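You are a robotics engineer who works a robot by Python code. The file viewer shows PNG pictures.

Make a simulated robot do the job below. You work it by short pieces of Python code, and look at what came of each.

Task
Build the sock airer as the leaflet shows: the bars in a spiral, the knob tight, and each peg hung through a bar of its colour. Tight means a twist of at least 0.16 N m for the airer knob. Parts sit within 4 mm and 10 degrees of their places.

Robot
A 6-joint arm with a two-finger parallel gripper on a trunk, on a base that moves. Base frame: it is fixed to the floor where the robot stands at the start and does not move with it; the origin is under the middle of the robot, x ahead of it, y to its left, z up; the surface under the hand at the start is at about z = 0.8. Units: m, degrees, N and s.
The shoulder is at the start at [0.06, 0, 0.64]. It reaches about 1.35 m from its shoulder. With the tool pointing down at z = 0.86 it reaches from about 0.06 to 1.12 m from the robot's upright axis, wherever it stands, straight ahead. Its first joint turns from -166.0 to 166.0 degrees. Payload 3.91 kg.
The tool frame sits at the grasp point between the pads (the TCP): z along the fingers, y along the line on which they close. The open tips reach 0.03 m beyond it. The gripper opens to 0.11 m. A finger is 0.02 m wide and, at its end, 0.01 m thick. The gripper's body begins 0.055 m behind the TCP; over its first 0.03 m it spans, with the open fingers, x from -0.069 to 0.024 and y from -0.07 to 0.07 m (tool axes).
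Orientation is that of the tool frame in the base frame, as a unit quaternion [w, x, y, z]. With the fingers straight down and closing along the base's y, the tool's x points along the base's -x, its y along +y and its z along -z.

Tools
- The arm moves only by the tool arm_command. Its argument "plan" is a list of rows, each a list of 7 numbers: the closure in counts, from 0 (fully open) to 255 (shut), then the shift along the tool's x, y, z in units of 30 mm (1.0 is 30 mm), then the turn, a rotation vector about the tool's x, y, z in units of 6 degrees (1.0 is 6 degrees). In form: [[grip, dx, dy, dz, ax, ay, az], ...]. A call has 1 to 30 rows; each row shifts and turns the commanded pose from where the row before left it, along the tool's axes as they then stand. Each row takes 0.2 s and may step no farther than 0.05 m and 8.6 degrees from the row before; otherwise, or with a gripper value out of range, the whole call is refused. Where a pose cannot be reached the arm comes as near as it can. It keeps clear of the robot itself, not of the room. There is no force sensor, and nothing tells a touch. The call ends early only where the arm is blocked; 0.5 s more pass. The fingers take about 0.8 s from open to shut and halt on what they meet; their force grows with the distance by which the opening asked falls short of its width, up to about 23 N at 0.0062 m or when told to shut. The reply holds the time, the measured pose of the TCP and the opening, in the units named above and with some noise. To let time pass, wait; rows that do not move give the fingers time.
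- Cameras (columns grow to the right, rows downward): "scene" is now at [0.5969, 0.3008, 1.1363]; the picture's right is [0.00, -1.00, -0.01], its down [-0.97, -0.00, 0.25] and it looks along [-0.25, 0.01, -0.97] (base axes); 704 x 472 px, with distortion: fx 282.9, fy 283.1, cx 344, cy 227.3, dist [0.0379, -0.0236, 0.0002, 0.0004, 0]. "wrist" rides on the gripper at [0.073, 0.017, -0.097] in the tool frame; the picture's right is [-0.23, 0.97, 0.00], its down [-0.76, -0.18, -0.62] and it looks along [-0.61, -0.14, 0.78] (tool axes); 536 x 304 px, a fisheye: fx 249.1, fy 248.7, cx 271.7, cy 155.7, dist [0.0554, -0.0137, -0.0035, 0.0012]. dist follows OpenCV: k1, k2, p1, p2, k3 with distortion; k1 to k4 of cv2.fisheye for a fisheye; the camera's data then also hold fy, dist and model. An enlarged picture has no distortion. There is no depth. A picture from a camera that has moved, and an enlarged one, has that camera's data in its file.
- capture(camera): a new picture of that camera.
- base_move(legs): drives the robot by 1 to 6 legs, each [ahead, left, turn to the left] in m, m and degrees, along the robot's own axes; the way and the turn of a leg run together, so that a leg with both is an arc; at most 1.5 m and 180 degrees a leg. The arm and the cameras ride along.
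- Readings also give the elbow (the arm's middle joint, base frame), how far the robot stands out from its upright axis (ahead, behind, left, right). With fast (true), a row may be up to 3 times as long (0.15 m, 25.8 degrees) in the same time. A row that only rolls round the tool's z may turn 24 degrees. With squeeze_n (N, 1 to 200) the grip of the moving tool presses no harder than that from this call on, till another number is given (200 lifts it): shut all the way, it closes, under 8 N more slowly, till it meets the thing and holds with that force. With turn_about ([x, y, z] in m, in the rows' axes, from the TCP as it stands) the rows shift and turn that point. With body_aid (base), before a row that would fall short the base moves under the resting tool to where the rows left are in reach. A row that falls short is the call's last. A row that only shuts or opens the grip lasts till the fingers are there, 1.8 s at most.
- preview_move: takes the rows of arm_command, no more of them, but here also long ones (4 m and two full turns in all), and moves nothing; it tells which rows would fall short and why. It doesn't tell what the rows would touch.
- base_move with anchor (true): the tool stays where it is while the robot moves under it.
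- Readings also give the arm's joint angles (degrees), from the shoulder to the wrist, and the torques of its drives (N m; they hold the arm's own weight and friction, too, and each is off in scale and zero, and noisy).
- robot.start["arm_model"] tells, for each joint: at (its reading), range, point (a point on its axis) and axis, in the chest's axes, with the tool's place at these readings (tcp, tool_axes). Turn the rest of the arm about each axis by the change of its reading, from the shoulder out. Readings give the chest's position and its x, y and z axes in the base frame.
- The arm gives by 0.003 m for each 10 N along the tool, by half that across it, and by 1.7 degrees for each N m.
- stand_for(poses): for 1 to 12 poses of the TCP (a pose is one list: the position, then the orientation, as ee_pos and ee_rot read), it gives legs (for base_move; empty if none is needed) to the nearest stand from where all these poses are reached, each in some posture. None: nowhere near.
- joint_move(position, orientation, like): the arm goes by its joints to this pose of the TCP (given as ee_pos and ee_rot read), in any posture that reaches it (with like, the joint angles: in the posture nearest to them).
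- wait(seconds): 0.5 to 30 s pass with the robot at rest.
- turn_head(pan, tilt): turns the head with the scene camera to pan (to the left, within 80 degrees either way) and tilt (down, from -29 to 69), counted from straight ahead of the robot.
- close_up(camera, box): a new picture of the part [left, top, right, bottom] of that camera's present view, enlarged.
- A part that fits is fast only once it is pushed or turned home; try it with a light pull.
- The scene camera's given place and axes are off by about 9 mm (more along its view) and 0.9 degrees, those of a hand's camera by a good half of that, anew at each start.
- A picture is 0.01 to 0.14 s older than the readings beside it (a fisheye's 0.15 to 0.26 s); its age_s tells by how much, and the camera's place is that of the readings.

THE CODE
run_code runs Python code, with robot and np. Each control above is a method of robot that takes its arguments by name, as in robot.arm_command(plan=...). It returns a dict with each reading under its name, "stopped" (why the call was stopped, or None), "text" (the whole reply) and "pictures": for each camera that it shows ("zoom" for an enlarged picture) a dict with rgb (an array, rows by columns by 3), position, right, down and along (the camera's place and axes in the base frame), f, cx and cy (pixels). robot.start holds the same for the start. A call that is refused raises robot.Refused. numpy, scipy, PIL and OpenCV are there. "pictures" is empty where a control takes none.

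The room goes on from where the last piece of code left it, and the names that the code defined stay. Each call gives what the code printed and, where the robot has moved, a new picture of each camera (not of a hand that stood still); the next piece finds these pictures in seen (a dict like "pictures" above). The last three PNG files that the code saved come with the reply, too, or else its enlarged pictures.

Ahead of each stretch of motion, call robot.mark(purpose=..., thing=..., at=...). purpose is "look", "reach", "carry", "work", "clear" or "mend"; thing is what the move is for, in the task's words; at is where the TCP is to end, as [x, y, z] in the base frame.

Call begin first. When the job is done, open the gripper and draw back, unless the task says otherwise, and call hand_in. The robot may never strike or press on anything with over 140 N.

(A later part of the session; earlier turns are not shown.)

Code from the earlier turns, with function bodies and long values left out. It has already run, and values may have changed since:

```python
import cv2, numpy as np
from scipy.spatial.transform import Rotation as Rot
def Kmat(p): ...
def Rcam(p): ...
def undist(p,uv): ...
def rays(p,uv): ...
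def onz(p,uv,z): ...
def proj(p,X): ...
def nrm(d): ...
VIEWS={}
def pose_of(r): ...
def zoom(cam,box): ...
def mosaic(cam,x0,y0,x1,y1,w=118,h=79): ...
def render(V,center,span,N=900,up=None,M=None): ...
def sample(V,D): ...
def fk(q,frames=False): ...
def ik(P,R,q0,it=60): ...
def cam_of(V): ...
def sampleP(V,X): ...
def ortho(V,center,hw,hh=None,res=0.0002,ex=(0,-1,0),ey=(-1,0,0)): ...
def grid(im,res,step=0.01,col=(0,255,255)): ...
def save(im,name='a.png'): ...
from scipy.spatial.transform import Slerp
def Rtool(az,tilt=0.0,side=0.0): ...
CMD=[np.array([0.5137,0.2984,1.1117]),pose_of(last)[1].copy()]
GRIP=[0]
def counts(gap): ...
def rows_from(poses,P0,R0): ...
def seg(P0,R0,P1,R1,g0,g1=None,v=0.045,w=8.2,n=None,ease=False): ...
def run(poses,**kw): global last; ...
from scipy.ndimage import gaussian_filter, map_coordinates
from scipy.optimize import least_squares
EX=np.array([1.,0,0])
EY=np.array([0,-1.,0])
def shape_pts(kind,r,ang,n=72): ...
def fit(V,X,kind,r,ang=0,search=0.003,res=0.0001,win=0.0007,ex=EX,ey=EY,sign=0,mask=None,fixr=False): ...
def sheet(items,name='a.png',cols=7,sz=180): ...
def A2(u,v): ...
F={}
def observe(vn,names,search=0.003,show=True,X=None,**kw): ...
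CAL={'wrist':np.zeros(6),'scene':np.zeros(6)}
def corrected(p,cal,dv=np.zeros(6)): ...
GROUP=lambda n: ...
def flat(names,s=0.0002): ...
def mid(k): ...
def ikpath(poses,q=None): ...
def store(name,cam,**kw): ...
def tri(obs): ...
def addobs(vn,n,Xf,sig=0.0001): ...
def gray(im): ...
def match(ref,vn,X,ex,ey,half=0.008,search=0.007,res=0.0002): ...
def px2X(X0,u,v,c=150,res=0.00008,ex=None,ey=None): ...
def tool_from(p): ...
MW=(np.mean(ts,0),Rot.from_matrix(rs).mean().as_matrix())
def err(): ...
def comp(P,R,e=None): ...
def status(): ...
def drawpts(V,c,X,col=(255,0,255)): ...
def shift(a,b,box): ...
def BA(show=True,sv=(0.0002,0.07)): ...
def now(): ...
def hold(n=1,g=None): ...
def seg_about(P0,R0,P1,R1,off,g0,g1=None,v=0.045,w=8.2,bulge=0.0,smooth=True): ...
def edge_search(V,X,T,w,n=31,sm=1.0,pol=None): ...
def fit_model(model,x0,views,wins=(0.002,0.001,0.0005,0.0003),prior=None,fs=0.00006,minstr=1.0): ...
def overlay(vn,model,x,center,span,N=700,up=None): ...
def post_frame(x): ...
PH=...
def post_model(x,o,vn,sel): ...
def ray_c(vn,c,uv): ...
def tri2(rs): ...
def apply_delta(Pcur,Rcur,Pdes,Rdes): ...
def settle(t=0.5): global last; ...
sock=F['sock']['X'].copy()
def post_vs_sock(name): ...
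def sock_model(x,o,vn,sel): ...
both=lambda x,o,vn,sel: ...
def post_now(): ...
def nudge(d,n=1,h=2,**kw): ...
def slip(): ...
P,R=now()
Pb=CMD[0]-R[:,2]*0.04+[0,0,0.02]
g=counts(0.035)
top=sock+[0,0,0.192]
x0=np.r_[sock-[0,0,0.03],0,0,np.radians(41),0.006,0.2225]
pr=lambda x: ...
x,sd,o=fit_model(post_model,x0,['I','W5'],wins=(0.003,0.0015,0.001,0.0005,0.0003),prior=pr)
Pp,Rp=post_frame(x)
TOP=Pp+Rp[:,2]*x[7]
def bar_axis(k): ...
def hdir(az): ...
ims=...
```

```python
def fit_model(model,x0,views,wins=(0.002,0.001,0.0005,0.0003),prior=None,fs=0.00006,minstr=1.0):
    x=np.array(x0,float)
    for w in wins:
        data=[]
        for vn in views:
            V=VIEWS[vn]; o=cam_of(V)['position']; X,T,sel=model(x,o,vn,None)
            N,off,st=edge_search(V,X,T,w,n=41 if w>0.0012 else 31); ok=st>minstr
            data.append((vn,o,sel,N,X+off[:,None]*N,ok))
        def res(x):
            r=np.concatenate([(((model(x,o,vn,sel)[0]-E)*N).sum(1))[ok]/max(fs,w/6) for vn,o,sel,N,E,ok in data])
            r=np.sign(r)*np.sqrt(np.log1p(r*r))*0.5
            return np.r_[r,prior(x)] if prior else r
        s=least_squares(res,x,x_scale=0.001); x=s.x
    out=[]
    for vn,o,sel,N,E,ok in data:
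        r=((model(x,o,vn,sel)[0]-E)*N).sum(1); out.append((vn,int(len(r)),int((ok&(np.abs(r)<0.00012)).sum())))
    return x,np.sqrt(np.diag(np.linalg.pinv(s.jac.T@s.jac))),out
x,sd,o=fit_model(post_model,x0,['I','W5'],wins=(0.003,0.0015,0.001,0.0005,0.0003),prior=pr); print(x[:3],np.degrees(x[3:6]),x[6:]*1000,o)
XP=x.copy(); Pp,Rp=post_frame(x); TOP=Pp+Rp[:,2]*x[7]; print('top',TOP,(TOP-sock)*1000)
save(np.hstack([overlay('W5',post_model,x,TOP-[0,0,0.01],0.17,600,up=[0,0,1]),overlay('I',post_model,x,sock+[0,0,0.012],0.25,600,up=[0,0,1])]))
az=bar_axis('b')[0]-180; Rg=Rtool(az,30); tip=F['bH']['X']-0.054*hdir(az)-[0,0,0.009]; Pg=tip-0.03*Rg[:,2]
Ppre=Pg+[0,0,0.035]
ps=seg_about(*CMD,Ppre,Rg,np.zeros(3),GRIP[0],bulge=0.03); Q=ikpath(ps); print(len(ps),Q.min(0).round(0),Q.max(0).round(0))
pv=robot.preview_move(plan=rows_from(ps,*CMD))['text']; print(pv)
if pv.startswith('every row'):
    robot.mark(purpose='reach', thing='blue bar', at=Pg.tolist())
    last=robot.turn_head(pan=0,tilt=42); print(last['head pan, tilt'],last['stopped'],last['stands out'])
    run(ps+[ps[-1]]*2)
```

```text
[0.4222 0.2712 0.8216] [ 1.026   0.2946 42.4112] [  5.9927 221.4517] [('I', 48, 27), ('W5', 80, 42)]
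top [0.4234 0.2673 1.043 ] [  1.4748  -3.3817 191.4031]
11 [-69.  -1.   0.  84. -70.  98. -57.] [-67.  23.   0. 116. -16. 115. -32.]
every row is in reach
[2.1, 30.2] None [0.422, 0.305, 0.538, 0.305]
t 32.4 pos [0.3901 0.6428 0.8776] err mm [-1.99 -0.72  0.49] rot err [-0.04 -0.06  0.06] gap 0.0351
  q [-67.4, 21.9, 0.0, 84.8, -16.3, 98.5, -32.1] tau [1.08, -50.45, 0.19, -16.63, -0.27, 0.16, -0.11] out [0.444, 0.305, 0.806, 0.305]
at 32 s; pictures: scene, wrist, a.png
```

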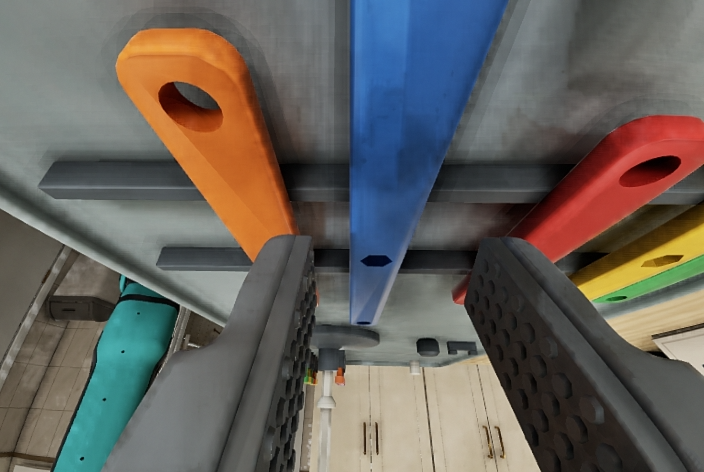

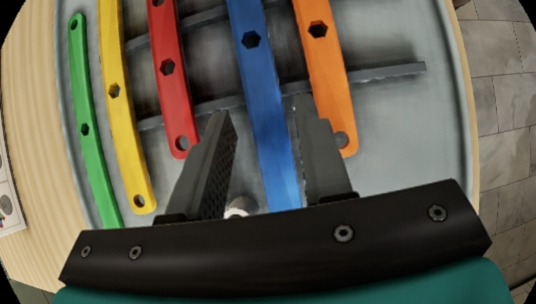

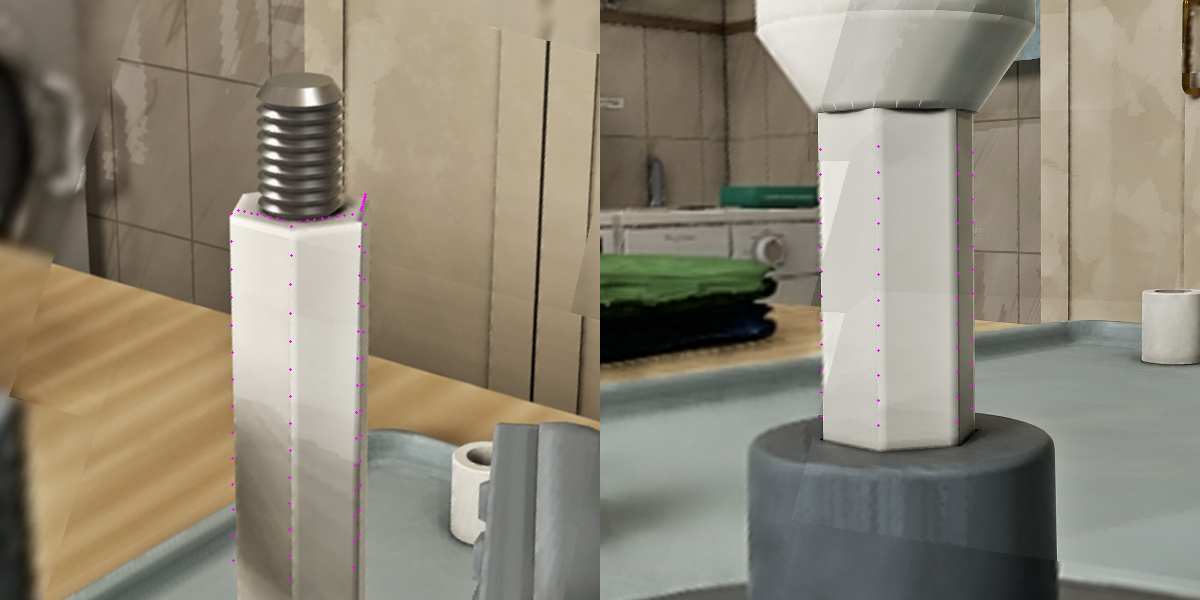

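```python
print(last['text'])
P,R=now(); p=seen['scene']; print(R.T@(p['position']-P),R.T@p['along'],R.T@p['right'])
```

```text
time_s: 32.4
ee_pos: [0.3901, 0.6428, 0.8776]
ee_rot: [0.165, 0.744, -0.616, 0.2]
finger_gap: 0.0351
joint angles: [-67.4, 21.9, 0.0, 84.8, -16.3, 98.5, -32.1]
joint torques: [1.08, -50.45, 0.19, -16.63, -0.27, 0.16, -0.11]
elbow: [0.1642, 0.2444, 1.171]
joints allow a turn about the tool's z of: [200.0, -140.0]
robot x, y, heading: [0.0021, -0.0002, -0.1]
stands out: [0.444, 0.305, 0.806, 0.305]
chest position: [0.0601, 0.0029, 0.6406]
chest axes: [[1.0, 0.0, -0.0024], [0.0, 1.0, -0.0035], [0.0024, 0.0035, 1.0]]
head pan, tilt: [2.1, 30.2]
[-0.0545  0.0034 -0.0289] [0.5031 0.0322 0.8636] [ 0.0011 -0.9994  0.0367]
at 32 s; pictures: none, as the robot has not moved
```

```python
robot.mark(purpose='mend', thing='head camera', at=now()[0].tolist())
last=robot.turn_head(pan=0,tilt=25); print(last['head pan, tilt'],last['stands out'])
nm=['bH','oH','rH','rL','yH','yL','gH','gR']
store('W6','wrist',pts=[F[n]['X'] for n in nm])
store('J','scene',pts=[F[n]['X'] for n in ('bH','oL','rL')]+[TOP])
it=observe('W6',nm,search=0.003)+observe('J',['bH','oL','rL'],search=0.003)
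sheet(it)
BA(['bH','gH','sock','s1','s2','s3'])
```

```text
[0.0, 25.0] [0.444, 0.305, 0.806, 0.305]
W6 bH [0.4037 0.5751 0.8251] d mm [-1.19 -0.66  0.  ] r 6.32 ang 100.9 inl 0.97
W6 oH [0.3586 0.5691 0.8251] d mm [-1.25 -0.83  0.  ] r 6.30 ang 100.7 inl 1.00
W6 rH [0.4677 0.589  0.8251] d mm [-0.89 -0.46  0.  ] r 6.31 ang 100.9 inl 1.00
W6 rL [0.4566 0.6463 0.8251] d mm [-1.17 -0.27  0.  ] r 6.17 ang 0.0 inl 0.94
W6 yH [0.5207 0.6019 0.8251] d mm [-0.77 -0.31  0.  ] r 6.31 ang 100.9 inl 1.00
W6 yL [0.5027 0.6945 0.8251] d mm [-1.22 -0.14  0.  ] r 6.14 ang 0.0 inl 0.95
W6 gH [0.5742 0.6328 0.8128] d mm [-0.32 -0.3   0.  ] r 6.30 ang 100.9 inl 1.00
W6 gR [0.5961 0.5218 0.8128] d mm [ 0.4  -0.93  0.  ] r 6.15 ang 0.0 inl 1.00
J bH [0.4056 0.5739 0.8251] d mm [ 0.65 -1.86  0.  ] r 6.37 ang 100.7 inl 1.00
J oL [0.3459 0.6437 0.8251] d mm [ 0.07 -1.05  0.  ] r 6.23 ang 0.0 inl 0.96
J rL [0.4591 0.6455 0.8251] d mm [ 1.27 -1.05  0.  ] r 6.20 ang 0.0 inl 0.74
wrist dt mm [5.39 0.99 8.11] +- [0.32 0.44 0.44] dw deg [-0.312 -0.254 -0.029] +- [0.073 0.058 0.064]
scene dt mm [-5.48  7.56 10.97] +- [0.25 0.34 0.36] dw deg [0.474 0.339 0.312] +- [0.062 0.055 0.06 ]
rms ray mm 0.062  radius 0.043  cost 33.7 n 109
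 view A [ 0.1   0.02 -0.22] [ 0.005  0.012 -0.039]
 view B [ 0.11 -0.17  0.05] [ 0.07  -0.009 -0.024]
 view C [ 0.08  0.01 -0.03] [ 0.048  0.019 -0.011]
 view D [-0.08  0.07  0.  ] [-0.005  0.053  0.04 ]
 view E [0.1  0.06 0.03] [-0.031  0.031  0.019]
 view F [-0.01  0.08  0.04] [-0.043 -0.007  0.046]
 view G [-0.11  0.08  0.09] [-0.015 -0.026  0.004]
 view J [-0.26 -0.11  0.01] [ 0.035 -0.035 -0.014]
 view S1 [0.04 0.02 0.01] [-0.018  0.024  0.009]
 view W0 [ 0.12 -0.09 -0.13] [ 0.055  0.033 -0.043]
 view W1 [-1.58 -0.42  0.52] [-0.171 -0.044 -0.011]
 view W2 [-2.71  2.59  0.36] [0.012 0.442 0.337]
 view W3 [0.22 0.1  0.1 ] [-0.006  0.111  0.012]
 view W4 [-0.04  0.02 -0.05] [-0.039 -0.09  -0.006]
 view W6 [-0.29 -0.04  0.09] [-0.018 -0.061  0.033]
  bH [0.4048 0.5753 0.8254] sd [0.3  0.29 0.42] r 6.28
  gH [0.5743 0.6327 0.8134] sd [0.33 0.32 0.46] r 6.28
  sock [0.4221 0.2704 0.8514] sd [0.3  0.21 0.46] r 6.31
  s1 [0.4163 0.7025 0.8334] sd [0.59 0.99 0.79] r 7.34
  s2 [0.3711 0.4334 0.8334] sd [0.59 0.37 0.75] r 7.34
  s3 [ 0.665  -0.0242  0.8334] sd [0.58 0.8  0.77] r 7.34
at 33 s; pictures: scene, wrist, a.png
```

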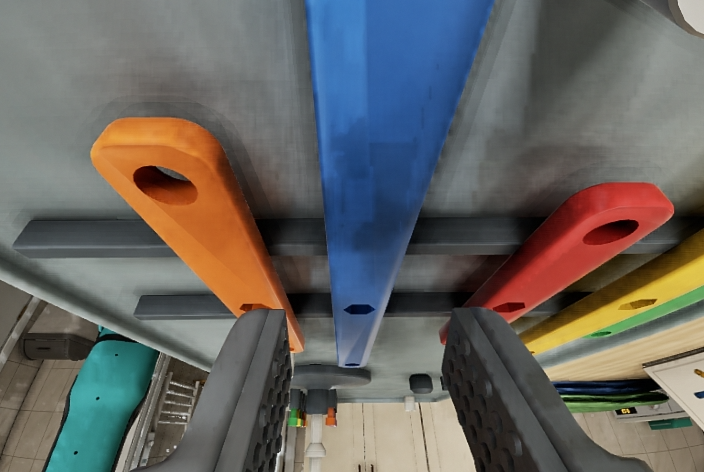

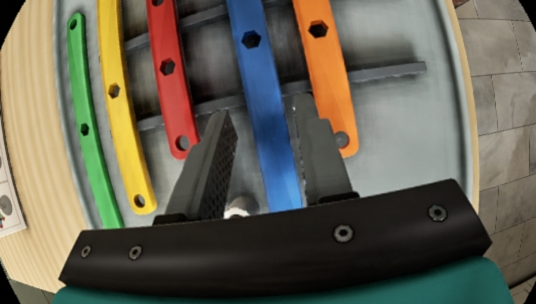

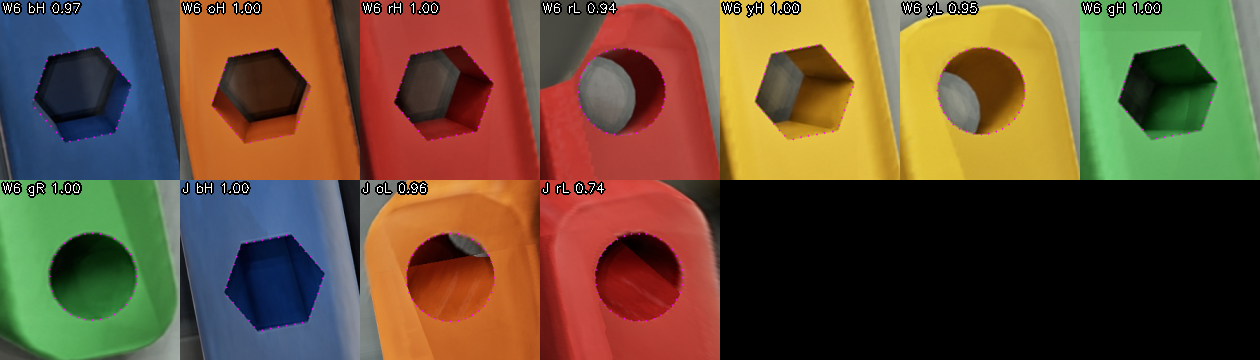

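```python
MW=(np.array([0.0732,0.0173,-0.0974]),MW[1])
def wcam(): return corrected(robot.capture(camera='wrist')['pictures']['wrist'],CAL['wrist'])
def scam(): return corrected(robot.capture(camera='scene')['pictures']['scene'],CAL['scene'])
def now():
    return tool_from(robot.capture(camera='wrist')['pictures']['wrist'])
def status():
    P,R=now()
    print('t',last['time_s'],'tcp',P,'err mm',((P-CMD[0])*1000).round(2),'rot',Rot.from_matrix(R@CMD[1].T).as_rotvec(degrees=True).round(2),'ee-cam',((last['ee_pos']-P)*1000).round(1),'gap',last['finger_gap'])
    print('  q',last['joint angles'],'tau',last['joint torques'],'out',last['stands out'])
status()
P,R=now()
# where are the fingertips in this frame? (head camera, tip corners on the head's side)
c=VIEWS['J']['c']
for uv in ([284,309],[452,308]):
    d=R.T@rays(c,uv)[0]; o=R.T@(c['position']-P); print('tip corner',((o+d*(0.03-o[2])/d[2])*1000).round(1))
az=bar_axis('b')[0]-180; Rg=Rtool(az,25); tip=F['bH']['X']-0.052*hdir(az)-[0,0,0.0075]; Pg=tip-0.03*Rg[:,2]
cw=dict(VIEWS['W6']['c']); cw['position']=Pg+Rg@(R.T@(cw['position']-P)); cw['right'],cw['down'],cw['along']=(Rg@R.T@Rcam(VIEWS['W6']['c'])).T
print('hole pixel when held',proj(cw,F['bH']['X']))
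```

```text
t 33.5 tcp [0.39   0.6425 0.8783] err mm [-2.06 -0.99  1.17] rot [ 0.02 -0.09  0.11] ee-cam [ 0.1  0.1 -0.8] gap 0.0351
  q [-67.3, 21.9, 0.0, 84.8, -16.3, 98.5, -32.1] tau [1.06, -50.26, 0.29, -16.82, -0.32, 0.11, -0.1] out [0.444, 0.305, 0.806, 0.305]
tip corner [-10.6  18.2  30. ]
tip corner [-10.7 -18.5  30. ]
hole pixel when held [240.9836  22.5163]
at 33 s; pictures: none, as the robot has not moved
```

```python
def err():
    P,R=now(); return P-CMD[0],R@CMD[1].T
def grasp(Pg,Rg,thing,lo,hi,approach=None,v=0.025,lift=(0.006,0.02,0.045),squeeze=None):
    Pc,Rc_=comp(Pg,Rg)
    a=np.array([0,0,0.008]) if approach is None else np.asarray(approach)
    robot.mark(purpose='reach', thing=thing, at=np.asarray(Pg).tolist())
    ps=seg(*CMD,Pc+a,Rc_,GRIP[0],v=v)+[(Pc,Rc_,GRIP[0])]*2+[(Pc,Rc_,255)]
    run(ps,**({'squeeze_n':squeeze} if squeeze else {}))
    print('  off aim mm',((now()[0]-Pg)*1000).round(2))
    ok=lo<last['finger_gap']<hi
    if not ok: print('GRIP NOT AS EXPECTED')
    return ok
ok=grasp(Pg,Rg,'blue bar',0.019,0.026)
store('W7','wrist',pts=[F['bH']['X']]); store('K','scene',pts=[F['bH']['X'],F['bR']['X']])
a=fit(VIEWS['W7'],F['bH']['X'],'h',0.0063,100.7); b=fit(VIEWS['K'],F['bH']['X'],'h',0.0063,100.7)
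for o in (a,b): print(o['X'],o['r'],o['ang'],o['inl'])
sheet([('w',a['vis']),('s',b['vis'])],sz=300)
```

```text
t 34.9 tcp [0.3932 0.6386 0.8455] err mm [-1.53 -1.2   1.59] rot [ 0.07 -0.34  0.  ] ee-cam [ 0.7 -0.6 -0.3] gap 0.0231
  q [-66.4, 20.9, 0.0, 89.0, -14.0, 90.8, -31.8] tau [1.11, -49.91, 0.43, -16.92, -0.18, 0.07, -0.09] out [0.448, 0.305, 0.787, 0.305]
  off aim mm [ 0.53 -0.22  0.42]
[0.4051 0.575  0.8254] 0.006310487533825446 100.63978230543688 0.8055555555555556
[0.406  0.5725 0.8254] 0.006398864107640389 99.71903398819475 0.8819444444444444
at 35 s; pictures: scene, wrist, a.png
```

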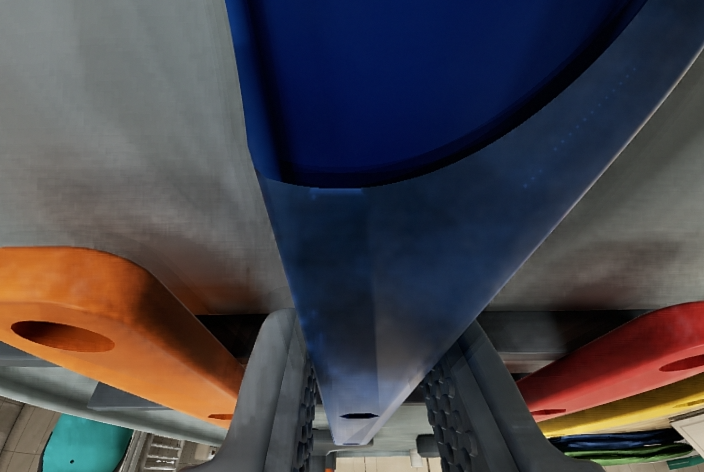

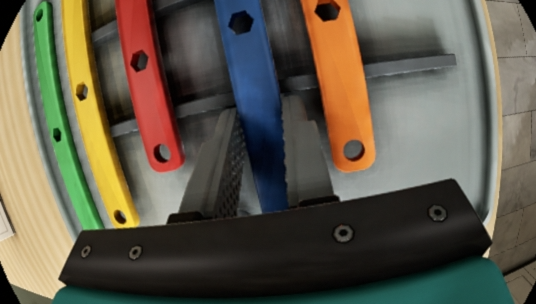

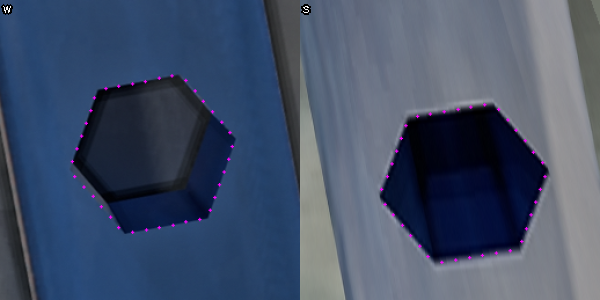

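```python
def ray_of(vn,o):
    c=cam_of(VIEWS[vn]); d=Rcam(c)@np.r_[o['n'],1]; return c['position'],d/np.linalg.norm(d)
Hh=tri2([ray_of('W7',a),ray_of('K',b)]); print('hole by stereo',Hh)
P,R=now(); HOLE=R.T@(np.r_[onz(VIEWS['W7']['c'],proj(VIEWS['W7']['c'],a['X']),0.8253)]-P); BARR=R.T@Rot.from_euler('z',a['ang'],degrees=True).as_matrix()
print('hole in tool',HOLE*1000)
def tool_for(X,Rpart,off,offR):
    Rt=Rpart@offR.T; return np.asarray(X)-Rt@off,Rt
Rbar=Rot.from_euler('z',101.2,degrees=True).as_matrix()
TOP=np.array([0.4234,0.2673,1.044])
Xh=TOP+[0,0,0.012+0.008+0.006]+0.025*hdir(11)
Pt,Rt=tool_for(Xh,Rbar,HOLE,BARR); Pc,Rc_=comp(Pt,Rt)
ps=[(CMD[0]+[0,0,h],CMD[1].copy(),255) for h in (0.006,0.022,0.05)]
mid=np.r_[0.43,0.47,Pc[2]-0.01]
def spline(pts,Rs,g,v=0.045,w=8.2,end_slow=True):
    """smooth path through the waypoints (first = start, not included in the result)"""
    from scipy.interpolate import PchipInterpolator
    pts=np.array(pts); g=np.broadcast_to(np.asarray(g,float),(len(pts),))
    ang=[np.degrees(np.linalg.norm(Rot.from_matrix(a.T@b).as_rotvec())) for a,b in zip(Rs,Rs[1:])]
    d=np.maximum(np.maximum(np.linalg.norm(np.diff(pts,axis=0),axis=1)/v,np.array(ang)/w),1e-3); s=np.r_[0,np.cumsum(d)]
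    f=PchipInterpolator(s,pts); sl=Slerp(s,Rot.from_matrix(np.array(Rs)))
    u=np.linspace(0,s[-1],600); u[-1]=s[-1]; PP=f(u); RR=sl(u)
    c=np.maximum(np.linalg.norm(np.diff(PP,axis=0),axis=1)/v,np.degrees((RR[:-1].inv()*RR[1:]).magnitude())/w); c=np.r_[0,np.cumsum(c)]
    tot=c[-1]
    if end_slow and tot>2:
        n=int(np.ceil(tot-0.5)); cs=np.r_[np.linspace(0,tot-0.5,n+1)[1:],tot]
    else:
        n=max(1,int(np.ceil(tot))); cs=np.linspace(0,tot,n+1)[1:]
    us=np.minimum(np.interp(cs,c,u),s[-1])
    return [(f(t),sl(t).as_matrix(),float(np.interp(t,s,g))) for t in us]
ps=ps[:2]+spline([ps[1][0],ps[1][0]+[0.003,-0.015,0.07],np.r_[0.432,0.48,Pc[2]-0.008],Pc],[CMD[1],CMD[1],Rc_,Rc_],255)
print(np.array([p[0]+p[1]@HOLE for p in ps]).round(3))
Q=ikpath(ps); print(len(ps),Q.min(0).round(0),Q.max(0).round(0)); pv=robot.preview_move(plan=rows_from(ps,*CMD))['text']; print(pv)
```

```text
hole by stereo [0.4052 0.5751 0.8257]
hole in tool [50.198   0.2783 45.656 ]
[[0.406 0.576 0.83 ]
 [0.406 0.576 0.846]
 [0.408 0.57  0.886]
 [0.41  0.558 0.925]
 [0.416 0.539 0.961]
 [0.423 0.515 0.993]
 [0.431 0.488 1.022]
 [0.439 0.455 1.046]
 [0.444 0.418 1.06 ]
 [0.447 0.377 1.064]
 [0.448 0.337 1.067]
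 [0.449 0.296 1.068]
 [0.449 0.273 1.068]]
13 [-66.  -4.   0.  80. -20.  91. -54.] [-50.  22.   0.  95. -14. 108. -32.]
every row is in reach
at 35 s; pictures: scene, wrist
```

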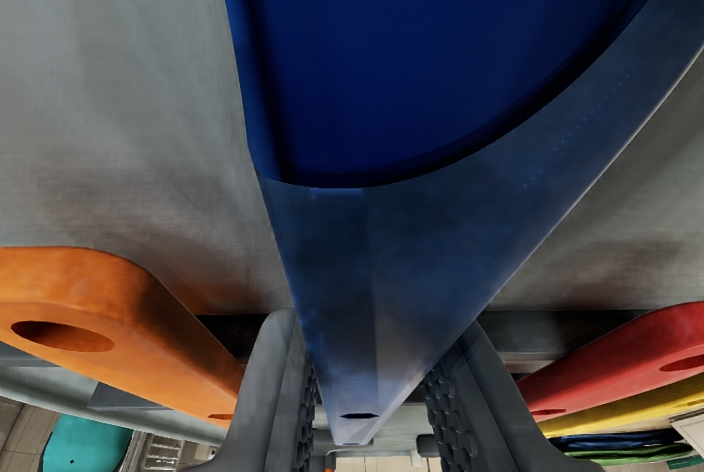

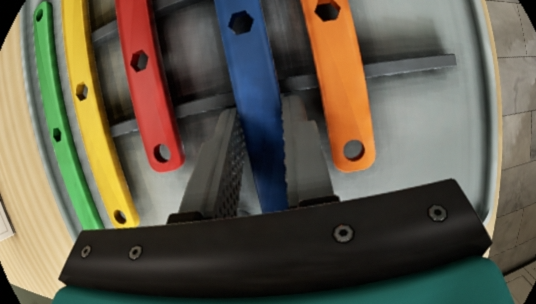

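```python
robot.mark(purpose='carry', thing='blue bar', at=Pt.tolist())
run(ps+[ps[-1]]*2)
P,R=now(); Xh=P+R@HOLE
store('W8','wrist',pts=[Xh,TOP+[0,0,0.005]]); store('L','scene',pts=[Xh,Xh-0.13*hdir(101)])
a=fit(VIEWS['W8'],Xh,'h',0.0063,101); b=fit(VIEWS['L'],Xh,'h',0.0063,101,search=0.006)
for o in (a,b): print(o['X'],o['r'],o['ang'],o['inl'])
Hh=tri2([ray_of('W8',a),ray_of('L',b)]); print('hole by stereo',Hh,R.T@(Hh-P)*1000)
im=grid(ortho(VIEWS['W8'],TOP,0.015,0.015,0.00005,EX,EY),0.00005,0.005)
sheet([('w',a['vis']),('s',b['vis']),('top',im)],sz=500)
```

```text
t 38.1 tcp [0.4352 0.3352 1.0911] err mm [-1.83 -1.62  2.48] rot [-0.14 -0.3  -0.  ] ee-cam [ 0.6  1.8 -1. ] gap 0.0231
  q [-49.8, -4.3, 0.0, 94.6, -20.3, 104.8, -54.0] tau [0.86, -24.17, 0.64, -17.85, -0.42, 0.06, -0.05] out [0.49, 0.305, 0.487, 0.305]
[0.4475 0.2716 1.0711] 0.006337523673156102 101.16189629256296 0.9166666666666666
[0.4485 0.2707 1.0711] 0.006473315508789442 101.60122871035838 0.7777777777777778
hole by stereo [0.4479 0.2717 1.0712] [50.1851  0.008  45.5706]
at 38 s; pictures: scene, wrist, a.png
```

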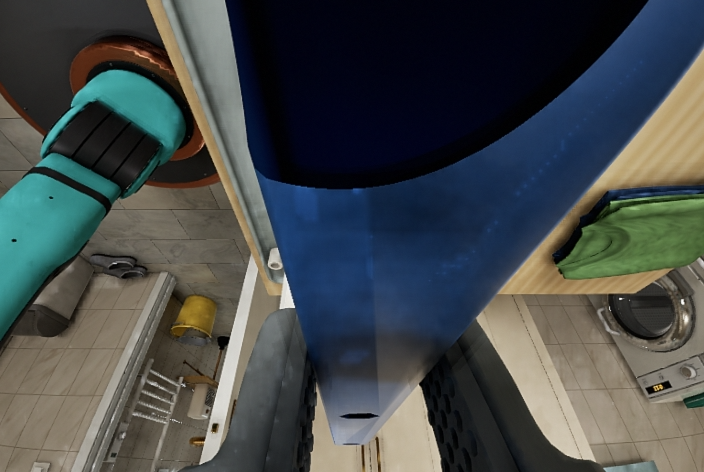

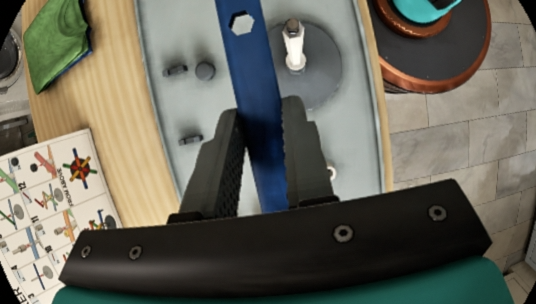

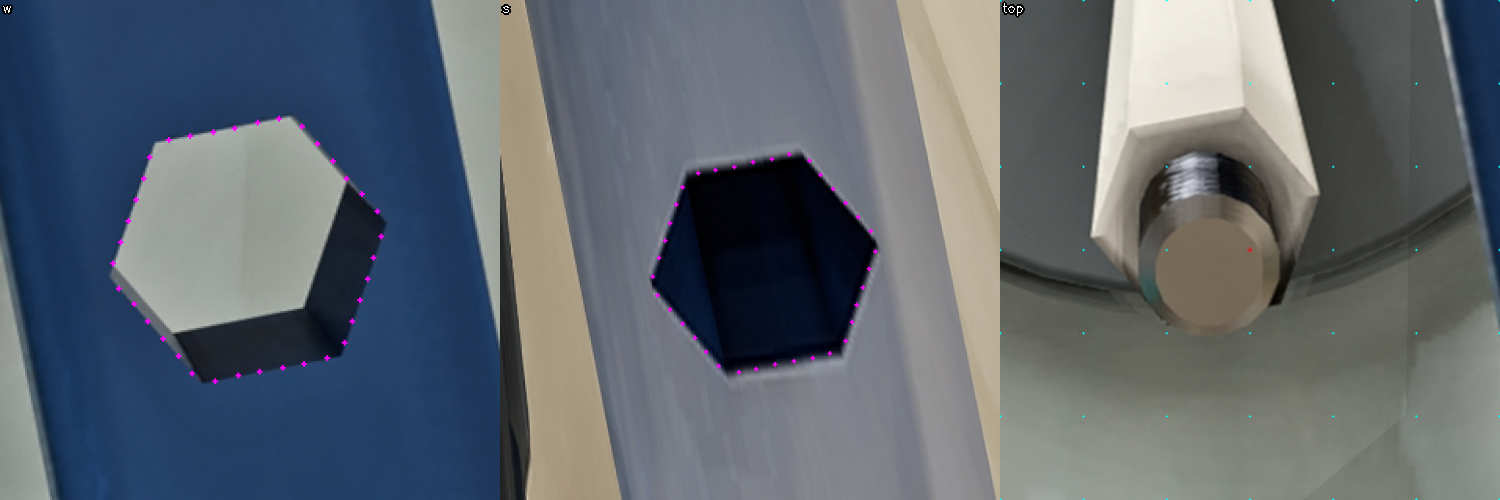

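```python
t=fit(VIEWS['W8'],[0.4208,0.2694,1.044],'h',0.006,100.9,search=0.0006,win=0.0004,res=0.00005,mask=lambda a:(a>-50)|(a<-150))
print(t['X'],t['r'],t['ang'],t['inl'])
c=VIEWS['W8']['c']; Xs=onz(c,proj(c,[0.4234-0.00264,0.2673-0.0014,1.044]),1.056)
s_=fit(VIEWS['W8'],Xs,'c',0.003,search=0.0005,win=0.0003,res=0.00005); print(s_['X'],s_['r'],s_['inl'])
o,d=ray_of('W8',s_); k=((t['X']-o)[:2]@d[:2])/(d[:2]@d[:2]); print('stud top if upright',o+k*d)
sheet([('hex',t['vis']),('stud',s_['vis'])],sz=400)
TOP=t['X'].copy(); STUD=o+k*d
HOLE=R.T@(Hh-P); Rcur=Rot.from_euler('z',a['ang'],degrees=True).as_matrix(); BARR=R.T@Rcur
print('bar tilt by pose',np.degrees((R@R.T@Rcur)[:2,2]))
Rbar=Rot.from_euler('z',t['ang'],degrees=True).as_matrix()
Pt,Rt=tool_for(TOP+[0,0,0.0095],Rbar,HOLE,BARR); Pc,Rc_=comp(Pt,Rt)
robot.mark(purpose='carry', thing='blue bar', at=Pt.tolist())
up=Pc+[0,0,0.015]
run([((CMD[0]+up)/2,Rc_,255),(up,Rc_,255),(Pc+[0,0,0.008],Rc_,255),(Pc+[0,0,0.002],Rc_,255)]+[(Pc,Rc_,255)]*3)
P,R=now(); Xh=P+R@HOLE; print('hole-top by pose',(Xh-TOP)*1000)
store('W9','wrist',pts=[Xh]); store('M','scene',pts=[Xh])
save(np.hstack([grid(ortho(VIEWS['W9'],Xh,0.012,0.012,0.00004,EX,EY),0.00004,0.004),render(VIEWS['M'],Xh+0.01*VIEWS['M']['p']['down']*0,0.25,601,up=[0,0,1])['rgb']]),'b.png')
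```

```text
[0.4207 0.2693 1.044 ] 0.006044304172316855 100.51461702595513 0.9611650485436893
[0.4207 0.2694 1.056 ] 0.002989017515961947 0.9930555555555556
stud top if upright [0.4207 0.2693 1.0559]
bar tilt by pose [0. 0.]
t 39.5 tcp [0.4084 0.3346 1.0735] err mm [-2.16 -0.05  2.58] rot [-0.1  -0.25  0.14] ee-cam [ 1.  -1.1 -1.6] gap 0.0231
  q [-51.7, -6.0, 0.0, 98.2, -19.5, 103.9, -50.9] tau [1.6, -21.4, 0.43, -17.11, -0.38, -0.03, -0.11] out [0.463, 0.305, 0.485, 0.305]
hole-top by pose [-0.1899  1.6142  9.5415]
at 40 s; pictures: scene, wrist, a.png, b.png
```

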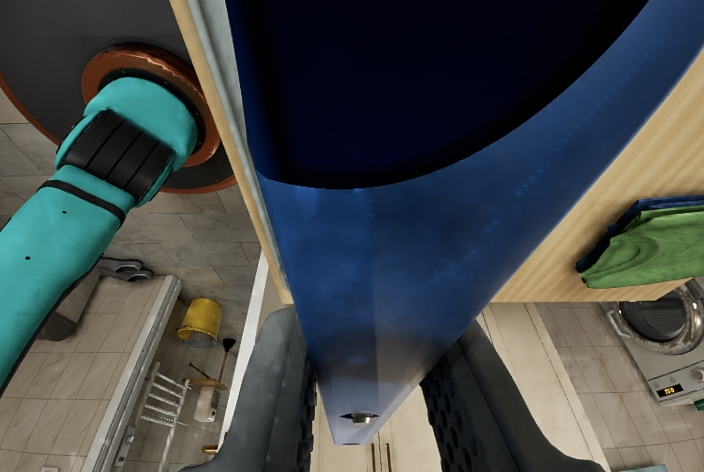

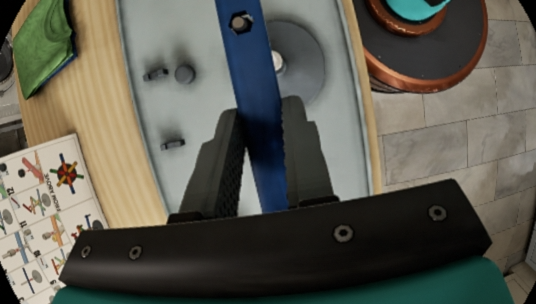

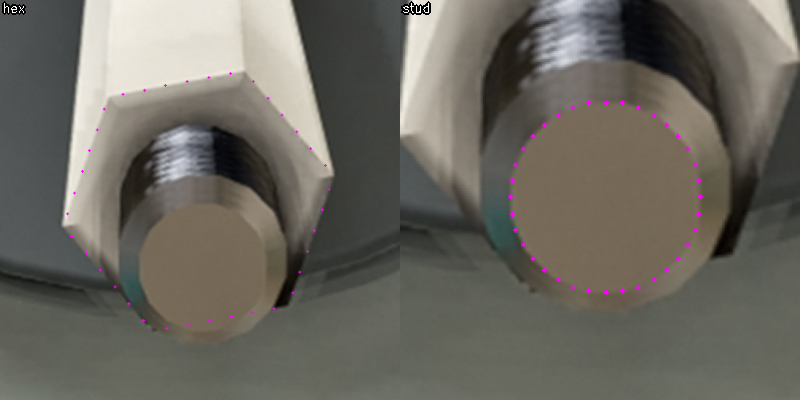

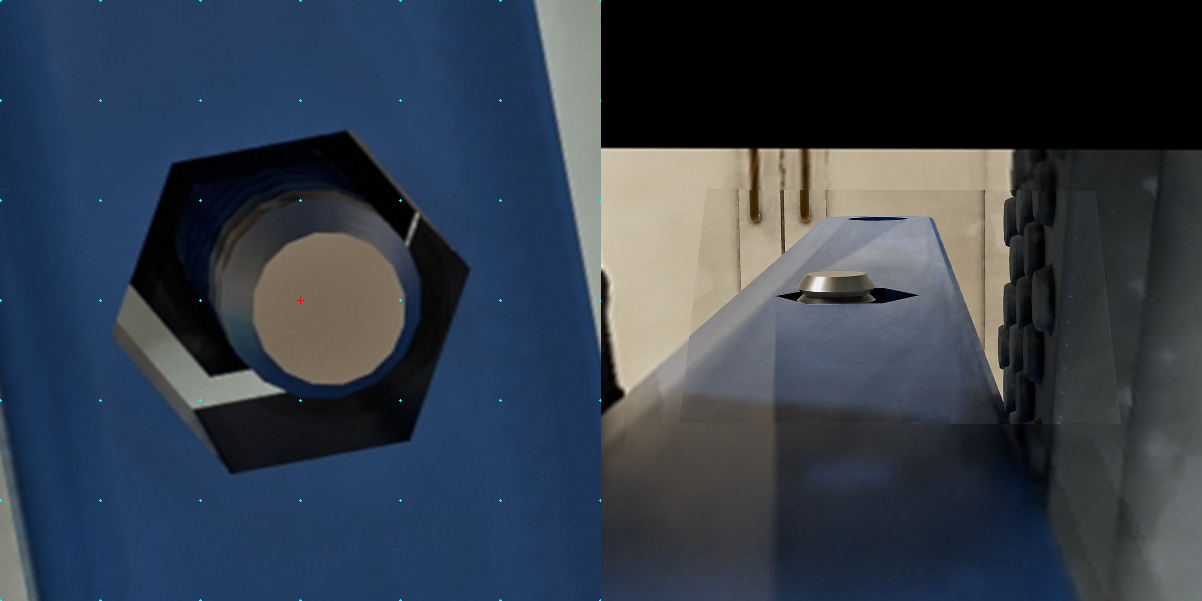

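```python
for s,w in (('J','W6'),('K','W7'),('L','W8'),('M','W9')):
    a_=VIEWS[s]['p']; b_=VIEWS[w]['p']; Pw,Rw=tool_from(b_)
    print(s,'scene cam in wrist-derived tool frame',(Rw.T@(a_['position']-Pw)*1000).round(2),Rot.from_matrix(Rw.T@Rcam(a_)@(tool_from(VIEWS['W6']['p'])[1].T@Rcam(VIEWS['J']['p'])).T).as_rotvec(degrees=True).round(3),a_['age_s'],b_['age_s'], 'ee in same',(Rw.T@(VIEWS[s]['pose'][0]-Pw)*1000).round(2))
def hole_stud(wn,sn,Xh,Xs,ang):
    a=fit(VIEWS[wn],Xh,'h',0.0063,ang,search=0.0015,res=0.00005,win=0.0004)
    c=VIEWS[wn]['c']
    s_=fit(VIEWS[wn],Xs,'c',0.003,search=0.003,win=0.0003,res=0.00005,fixr=False)
    return a,s_
a9,s9=hole_stud('W9','M',Xh,Xh+[0.001,0,0.0024],100.5)
print(a9['X'],a9['r'],a9['ang'],a9['inl'],s9['X'],s9['r'],s9['inl'],'stud-hole',(s9['X']-a9['X'])*1000,'stud vs before',(s9['X']-STUD)*1000)
c=VIEWS['W9']['c']; print('cam',c['position'])
im=grid(ortho(VIEWS['M'],Xh,0.01,0.006,0.00002,ex=-hdir(10.5),ey=np.array([0,0,-1.])),0.00002,0.002)
save(im,'b.png'); sheet([('h',a9['vis']),('s',s9['vis'])],sz=400)
```

```text
J scene cam in wrist-derived tool frame [-64.11  -0.52 -25.94] [-0. -0.  0.] 0.034 0.182 ee in same [-0.44 -0.08  0.65]
K scene cam in wrist-derived tool frame [-64.     0.07 -25.91] [ 0.124 -0.118 -0.041] 0.046 0.193 ee in same [ 0.58 -0.53  0.57]
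L scene cam in wrist-derived tool frame [-64.94  -0.22 -26.07] [ 0.143 -0.078 -0.017] 0.04 0.187 ee in same [-1.87 -0.94  0.18]
M scene cam in wrist-derived tool frame [-63.79  -0.11 -25.02] [ 0.134 -0.046 -0.031] 0.028 0.209 ee in same [ 0.48 -0.75  1.95]
[0.4201 0.2709 1.0535] 0.0063235176954288645 100.64606399160076 0.875 [0.4211 0.2713 1.0559] 0.0029846882231282213 1.0 stud-hole [0.9788 0.4708 2.4   ] stud vs before [0.3721 2.006  0.0345]
cam [0.3913 0.3099 1.1846]
at 40 s; pictures: b.png, a.png
```

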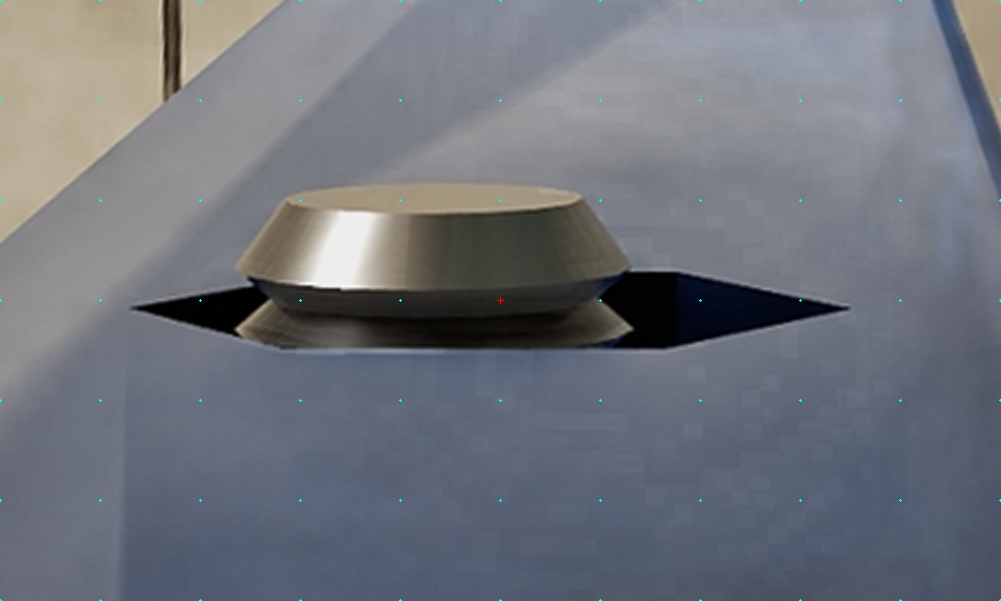

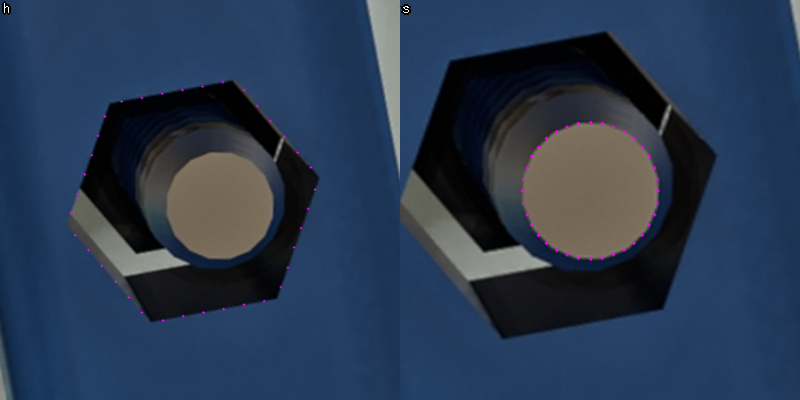

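```python
def ring(r,n=48,kind='c',ang=0,Rr=None):
    P,N=shape_pts(kind,r,ang,n); X=np.c_[P,0*P[:,0]]; T=np.c_[-N[:,1],N[:,0],0*P[:,0]]
    return (X,T) if Rr is None else (X@Rr.T,T@Rr.T)
def fit2d(vn,X0,shape,search=0.002,wins=(0.0004,0.00025),vis=False):
    """slide a rigid outline across the view ray until it lies on the picture's edges; returns the shifted centre"""
    V=VIEWS[vn]; o=cam_of(V)['position']; X0=np.asarray(X0,float); S,T=shape
    d=X0-o; dist=np.linalg.norm(d); d/=dist; e1=np.cross(d,[0.01,0.02,1]); e1/=np.linalg.norm(e1); e2=np.cross(d,e1)
    res=0.00004 if dist<0.2 else 0.00008
    def to2(X):
        D=X-o; D=D*(dist/(D@d))[:,None]; return np.c_[D@e1,D@e2]
    p=to2(X0+S); t=to2(X0+S+T*1e-5)-p; t/=np.linalg.norm(t,axis=1,keepdims=True); nrm_=np.c_[-t[:,1],t[:,0]]
    hw=round((np.abs(p).max()+search+0.001)/res)*res
    im=ortho(V,X0,hw,hw,res,e1,e2); f=im.astype(np.float32); c0=(im.shape[0]-1)/2
    def grads(s):
        g=[gaussian_filter(f[...,k],s) for k in range(3)]
        return np.stack([np.gradient(a,axis=1) for a in g]),np.stack([np.gradient(a,axis=0) for a in g])
    def edge(G,Q,N):
        u=c0+Q[...,0]/res; v=c0+Q[...,1]/res
        return np.sqrt(sum((map_coordinates(G[0][k],[v,u],order=1)*N[...,0]+map_coordinates(G[1][k],[v,u],order=1)*N[...,1])**2 for k in range(3)))
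    c=np.zeros(2)
    if search>0:
        G=grads(2.5); s=np.arange(-search,search+1e-9,max(res*2,search/30)); C=np.stack(np.meshgrid(s,s),-1).reshape(-1,1,2)
        sc=np.sqrt(edge(G,C+p[None],np.broadcast_to(nrm_,(len(C),)+nrm_.shape))).mean(1); c=C[sc.argmax(),0]
    G=grads(1.5)
    for w in wins:
        oo=np.linspace(-w,w,21); Q=c+p[:,None]+oo[None,:,None]*nrm_[:,None]; e=edge(G,Q,np.broadcast_to(nrm_[:,None],Q.shape))
        k0=e.argmax(1); k=np.clip(k0,1,19); i=np.arange(len(p)); a,b,dd=e[i,k-1],e[i,k],e[i,k+1]
        off=oo[k]+np.clip(0.5*(a-dd)/np.minimum(a-2*b+dd,-1e-6),-1,1)*(oo[1]-oo[0]); wt=np.clip(b/np.median(b),0,1)*(k==k0); ww=wt.copy()
        for it in range(8):
            x=np.linalg.lstsq(np.vstack([nrm_*ww[:,None],0.05*np.eye(2)]),np.r_[off*ww,0,0],rcond=None)[0]; rs=off-nrm_@x; ww=wt/np.sqrt(1+(rs/0.00007)**2)/np.sqrt(1+(rs/0.00025)**2)
        c=c+x
    v=im.copy()
    for q in c+p: cv2.circle(v,(int(round(c0+q[0]/res)),int(round(c0+q[1]/res))),2,(255,0,255),-1)
    Xf=X0+c[0]*e1+c[1]*e2; dd=Xf-o
    return dict(X=Xf,d=dd/np.linalg.norm(dd),o=o,inl=float(np.mean((np.abs(rs)<0.0001)&(wt>0.1))),vis=v)
def rel3(pairs,w=None):
    """pairs of (fit of A, fit of B) per view, A at a known range: 3D offset B-A"""
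    A=np.zeros((3,3)); b=np.zeros(3)
    for i,(fa,fb) in enumerate(pairs):
        M=(np.eye(3)-np.outer(fb['d'],fb['d']))*(1 if w is None else w[i]); A+=M; b+=M@(fb['o']-fa['X'])
    return np.linalg.solve(A,b)
NV=[10]
def bar_vs_stud(guess,ang,name='a.png'):
    NV[0]+=1; wn,sn='W%d'%NV[0],'S%d'%NV[0]
    P,R=now(); Xh=P+R@HOLE
    store(wn,'wrist',pts=[Xh]); store(sn,'scene',pts=[Xh])
    prs=[];it=[]
    for vn in (wn,sn):
        h=fit2d(vn,Xh,ring(0.0063,72,'h',ang),search=0.0015); s=fit2d(vn,h['X']+guess,ring(0.003),search=0.0012 if vn==sn else 0.002)
        prs.append((h,s)); it+=[(f"{vn} hole {h['inl']:.2f}",h['vis']),(f"stud {s['inl']:.2f}",s['vis'])]
    sheet(it,name,sz=330)
    dlt=rel3(prs); print('  stud top - hole mm',(dlt*1000).round(2),' hole by pose',Xh)
    return dlt
nudge([0.00103,0.00041,-0.0009])
dlt=bar_vs_stud(np.array([0,0,0.0031]),100.6)
```

```text
t 40.3 tcp [0.4097 0.3338 1.0716] err mm [-1.88 -1.24  1.6 ] rot [-0.1  -0.31  0.16] ee-cam [-0.1  1.3  0.2] gap 0.0231
  q [-51.7, -6.0, 0.0, 98.3, -19.5, 103.8, -50.9] tau [0.75, -21.85, 0.46, -17.47, -0.43, -0.04, -0.08] out [0.464, 0.305, 0.486, 0.305]
  stud top - hole mm [-0.04 -0.51  3.39]  hole by pose [0.4219 0.2702 1.0517]
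at 40 s; pictures: scene, wrist, a.png
```

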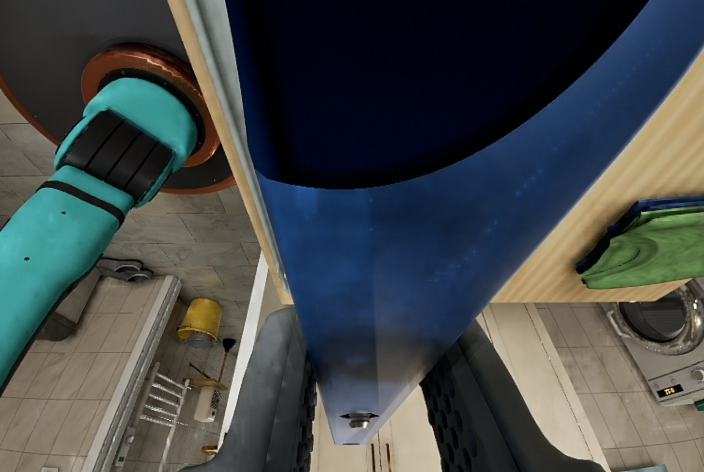

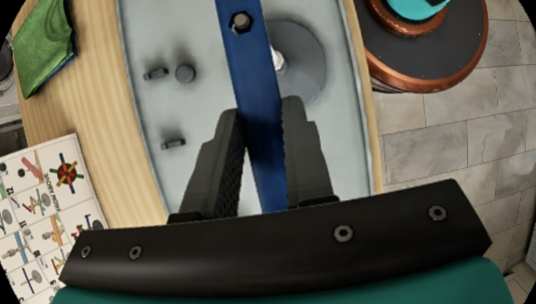

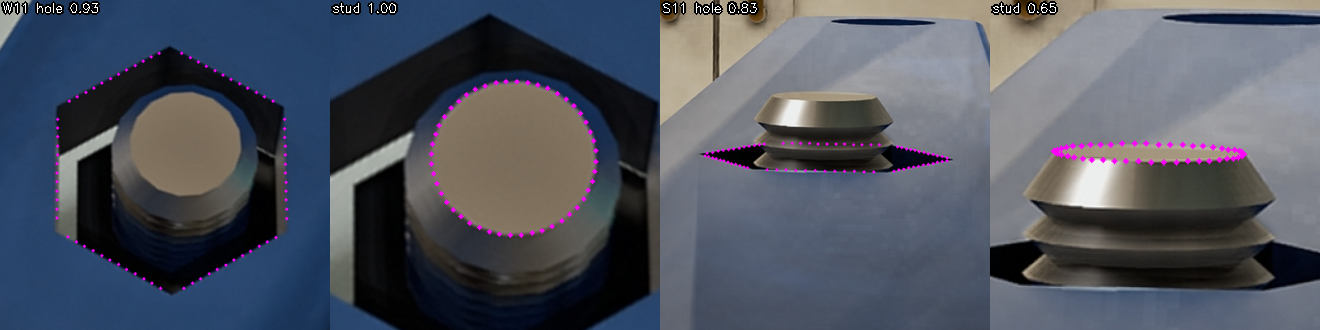

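```python
nudge([-0.00004,-0.00048,0])
dlt=bar_vs_stud(np.array([0,0,0.0034]),100.6)
def tool_from_scene():
    p=robot.capture(camera='scene')['pictures']['scene']; return p['position'],Rcam(p)
for v in ('L','M','S11','S12'): print(v,VIEWS[v]['p']['position'],VIEWS[v]['p']['along'],VIEWS[v]['p']['right'])
for v in ('W8','W9','W11','W12'): print(v,VIEWS[v]['p']['position'],VIEWS[v]['p']['along'],VIEWS[v]['p']['right'],VIEWS[v]['pose'][0])
```

```text
t 40.9 tcp [0.41   0.3338 1.0711] err mm [-1.56 -0.77  1.09] rot [-0.1  -0.3   0.16] ee-cam [-0.1  1.2  0.2] gap 0.0231
  q [-51.7, -6.0, 0.0, 98.3, -19.5, 103.8, -50.9] tau [1.14, -21.95, 0.42, -17.56, -0.42, -0.03, -0.1] out [0.464, 0.305, 0.486, 0.305]
  stud top - hole mm [0.03 0.07 3.9 ]  hole by pose [0.4222 0.2702 1.0512]
L [0.4218 0.4038 1.087 ] [ 0.1527 -0.7534 -0.6396] [0.9808 0.1949 0.0046]
M [0.3958 0.4018 1.069 ] [ 0.1455 -0.7547 -0.6398] [0.9825 0.1864 0.0036]
S11 [0.3966 0.4023 1.0679] [ 0.1454 -0.7548 -0.6396] [0.9825 0.1863 0.0036]
S12 [0.3968 0.4022 1.0674] [ 0.1453 -0.7549 -0.6396] [0.9825 0.1863 0.0034]
W8 [0.4227 0.3075 1.2103] [ 0.0997  0.24   -0.9657] [-0.995   0.0124 -0.0997] [0.4358 0.337  1.0901]
W9 [0.3958 0.3069 1.1927] [ 0.101   0.2398 -0.9656] [-0.9949  0.0212 -0.0987] [0.4094 0.3335 1.0719]
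W11 [0.397  0.3061 1.1908] [ 0.1018  0.2399 -0.9654] [-0.9948  0.0209 -0.0998] [0.4096 0.3351 1.0718]
W12 [0.3973 0.3061 1.1903] [ 0.1016  0.2398 -0.9654] [-0.9948  0.0209 -0.0996] [0.4099 0.335  1.0713]
at 41 s; pictures: scene, wrist, a.png
```

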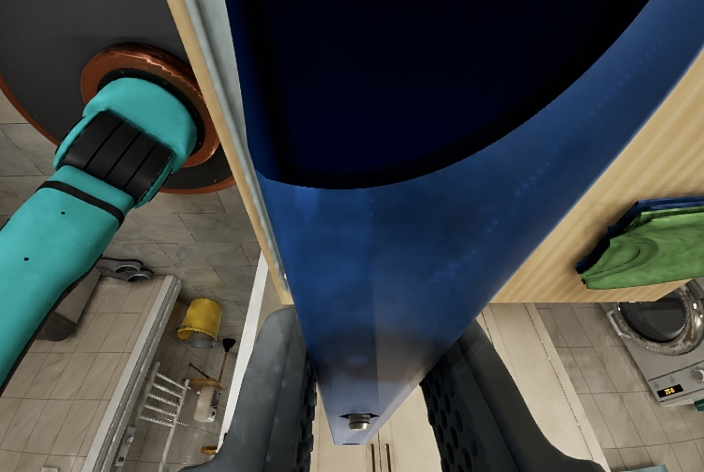

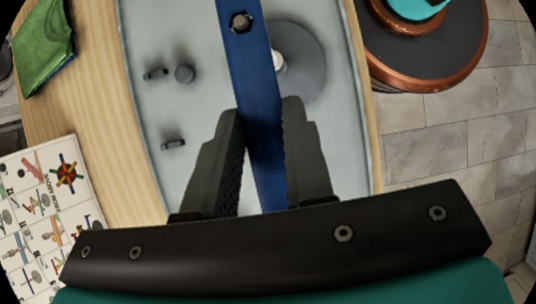

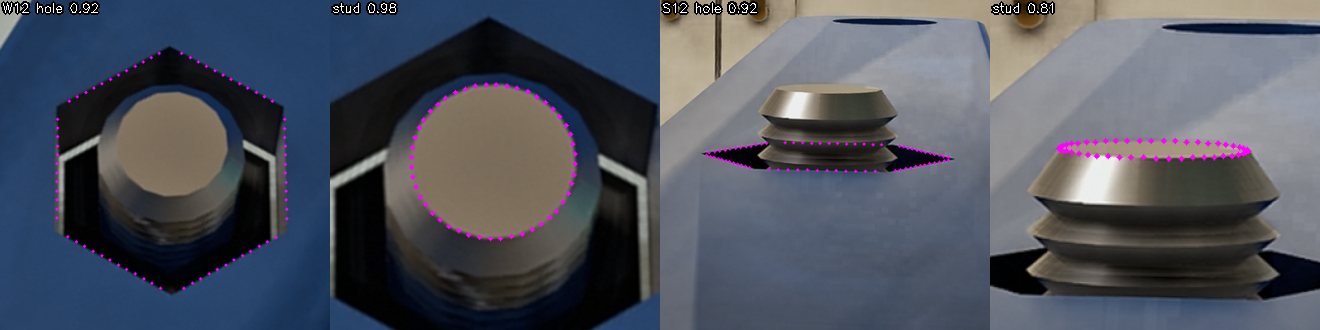

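```python
robot.mark(purpose='carry', thing='blue bar', at=(now()[0]-[0,0,0.152]).tolist())
ZENG=CMD[0][2]
nudge([0,0,-0.009],n=3,h=1)
NV[0]+=1; V=store('W%d'%NV[0],'wrist',pts=[now()[0]+now()[1]@HOLE])
save(grid(ortho(V,now()[0]+now()[1]@HOLE,0.015,0.015,0.00005,EX,EY),0.00005,0.005))
```

```text
t 41.9 tcp [0.4096 0.3337 1.0632] err mm [-1.98 -0.87  2.27] rot [-0.2  -0.39  0.19] ee-cam [ 0.   0.6 -1.3] gap 0.0231
  q [-51.7, -6.1, 0.0, 99.3, -19.5, 102.9, -50.7] tau [1.22, -22.29, 0.39, -17.48, -0.25, 0.04, -0.02] out [0.464, 0.305, 0.486, 0.305]
at 42 s; pictures: scene, wrist, a.png
```

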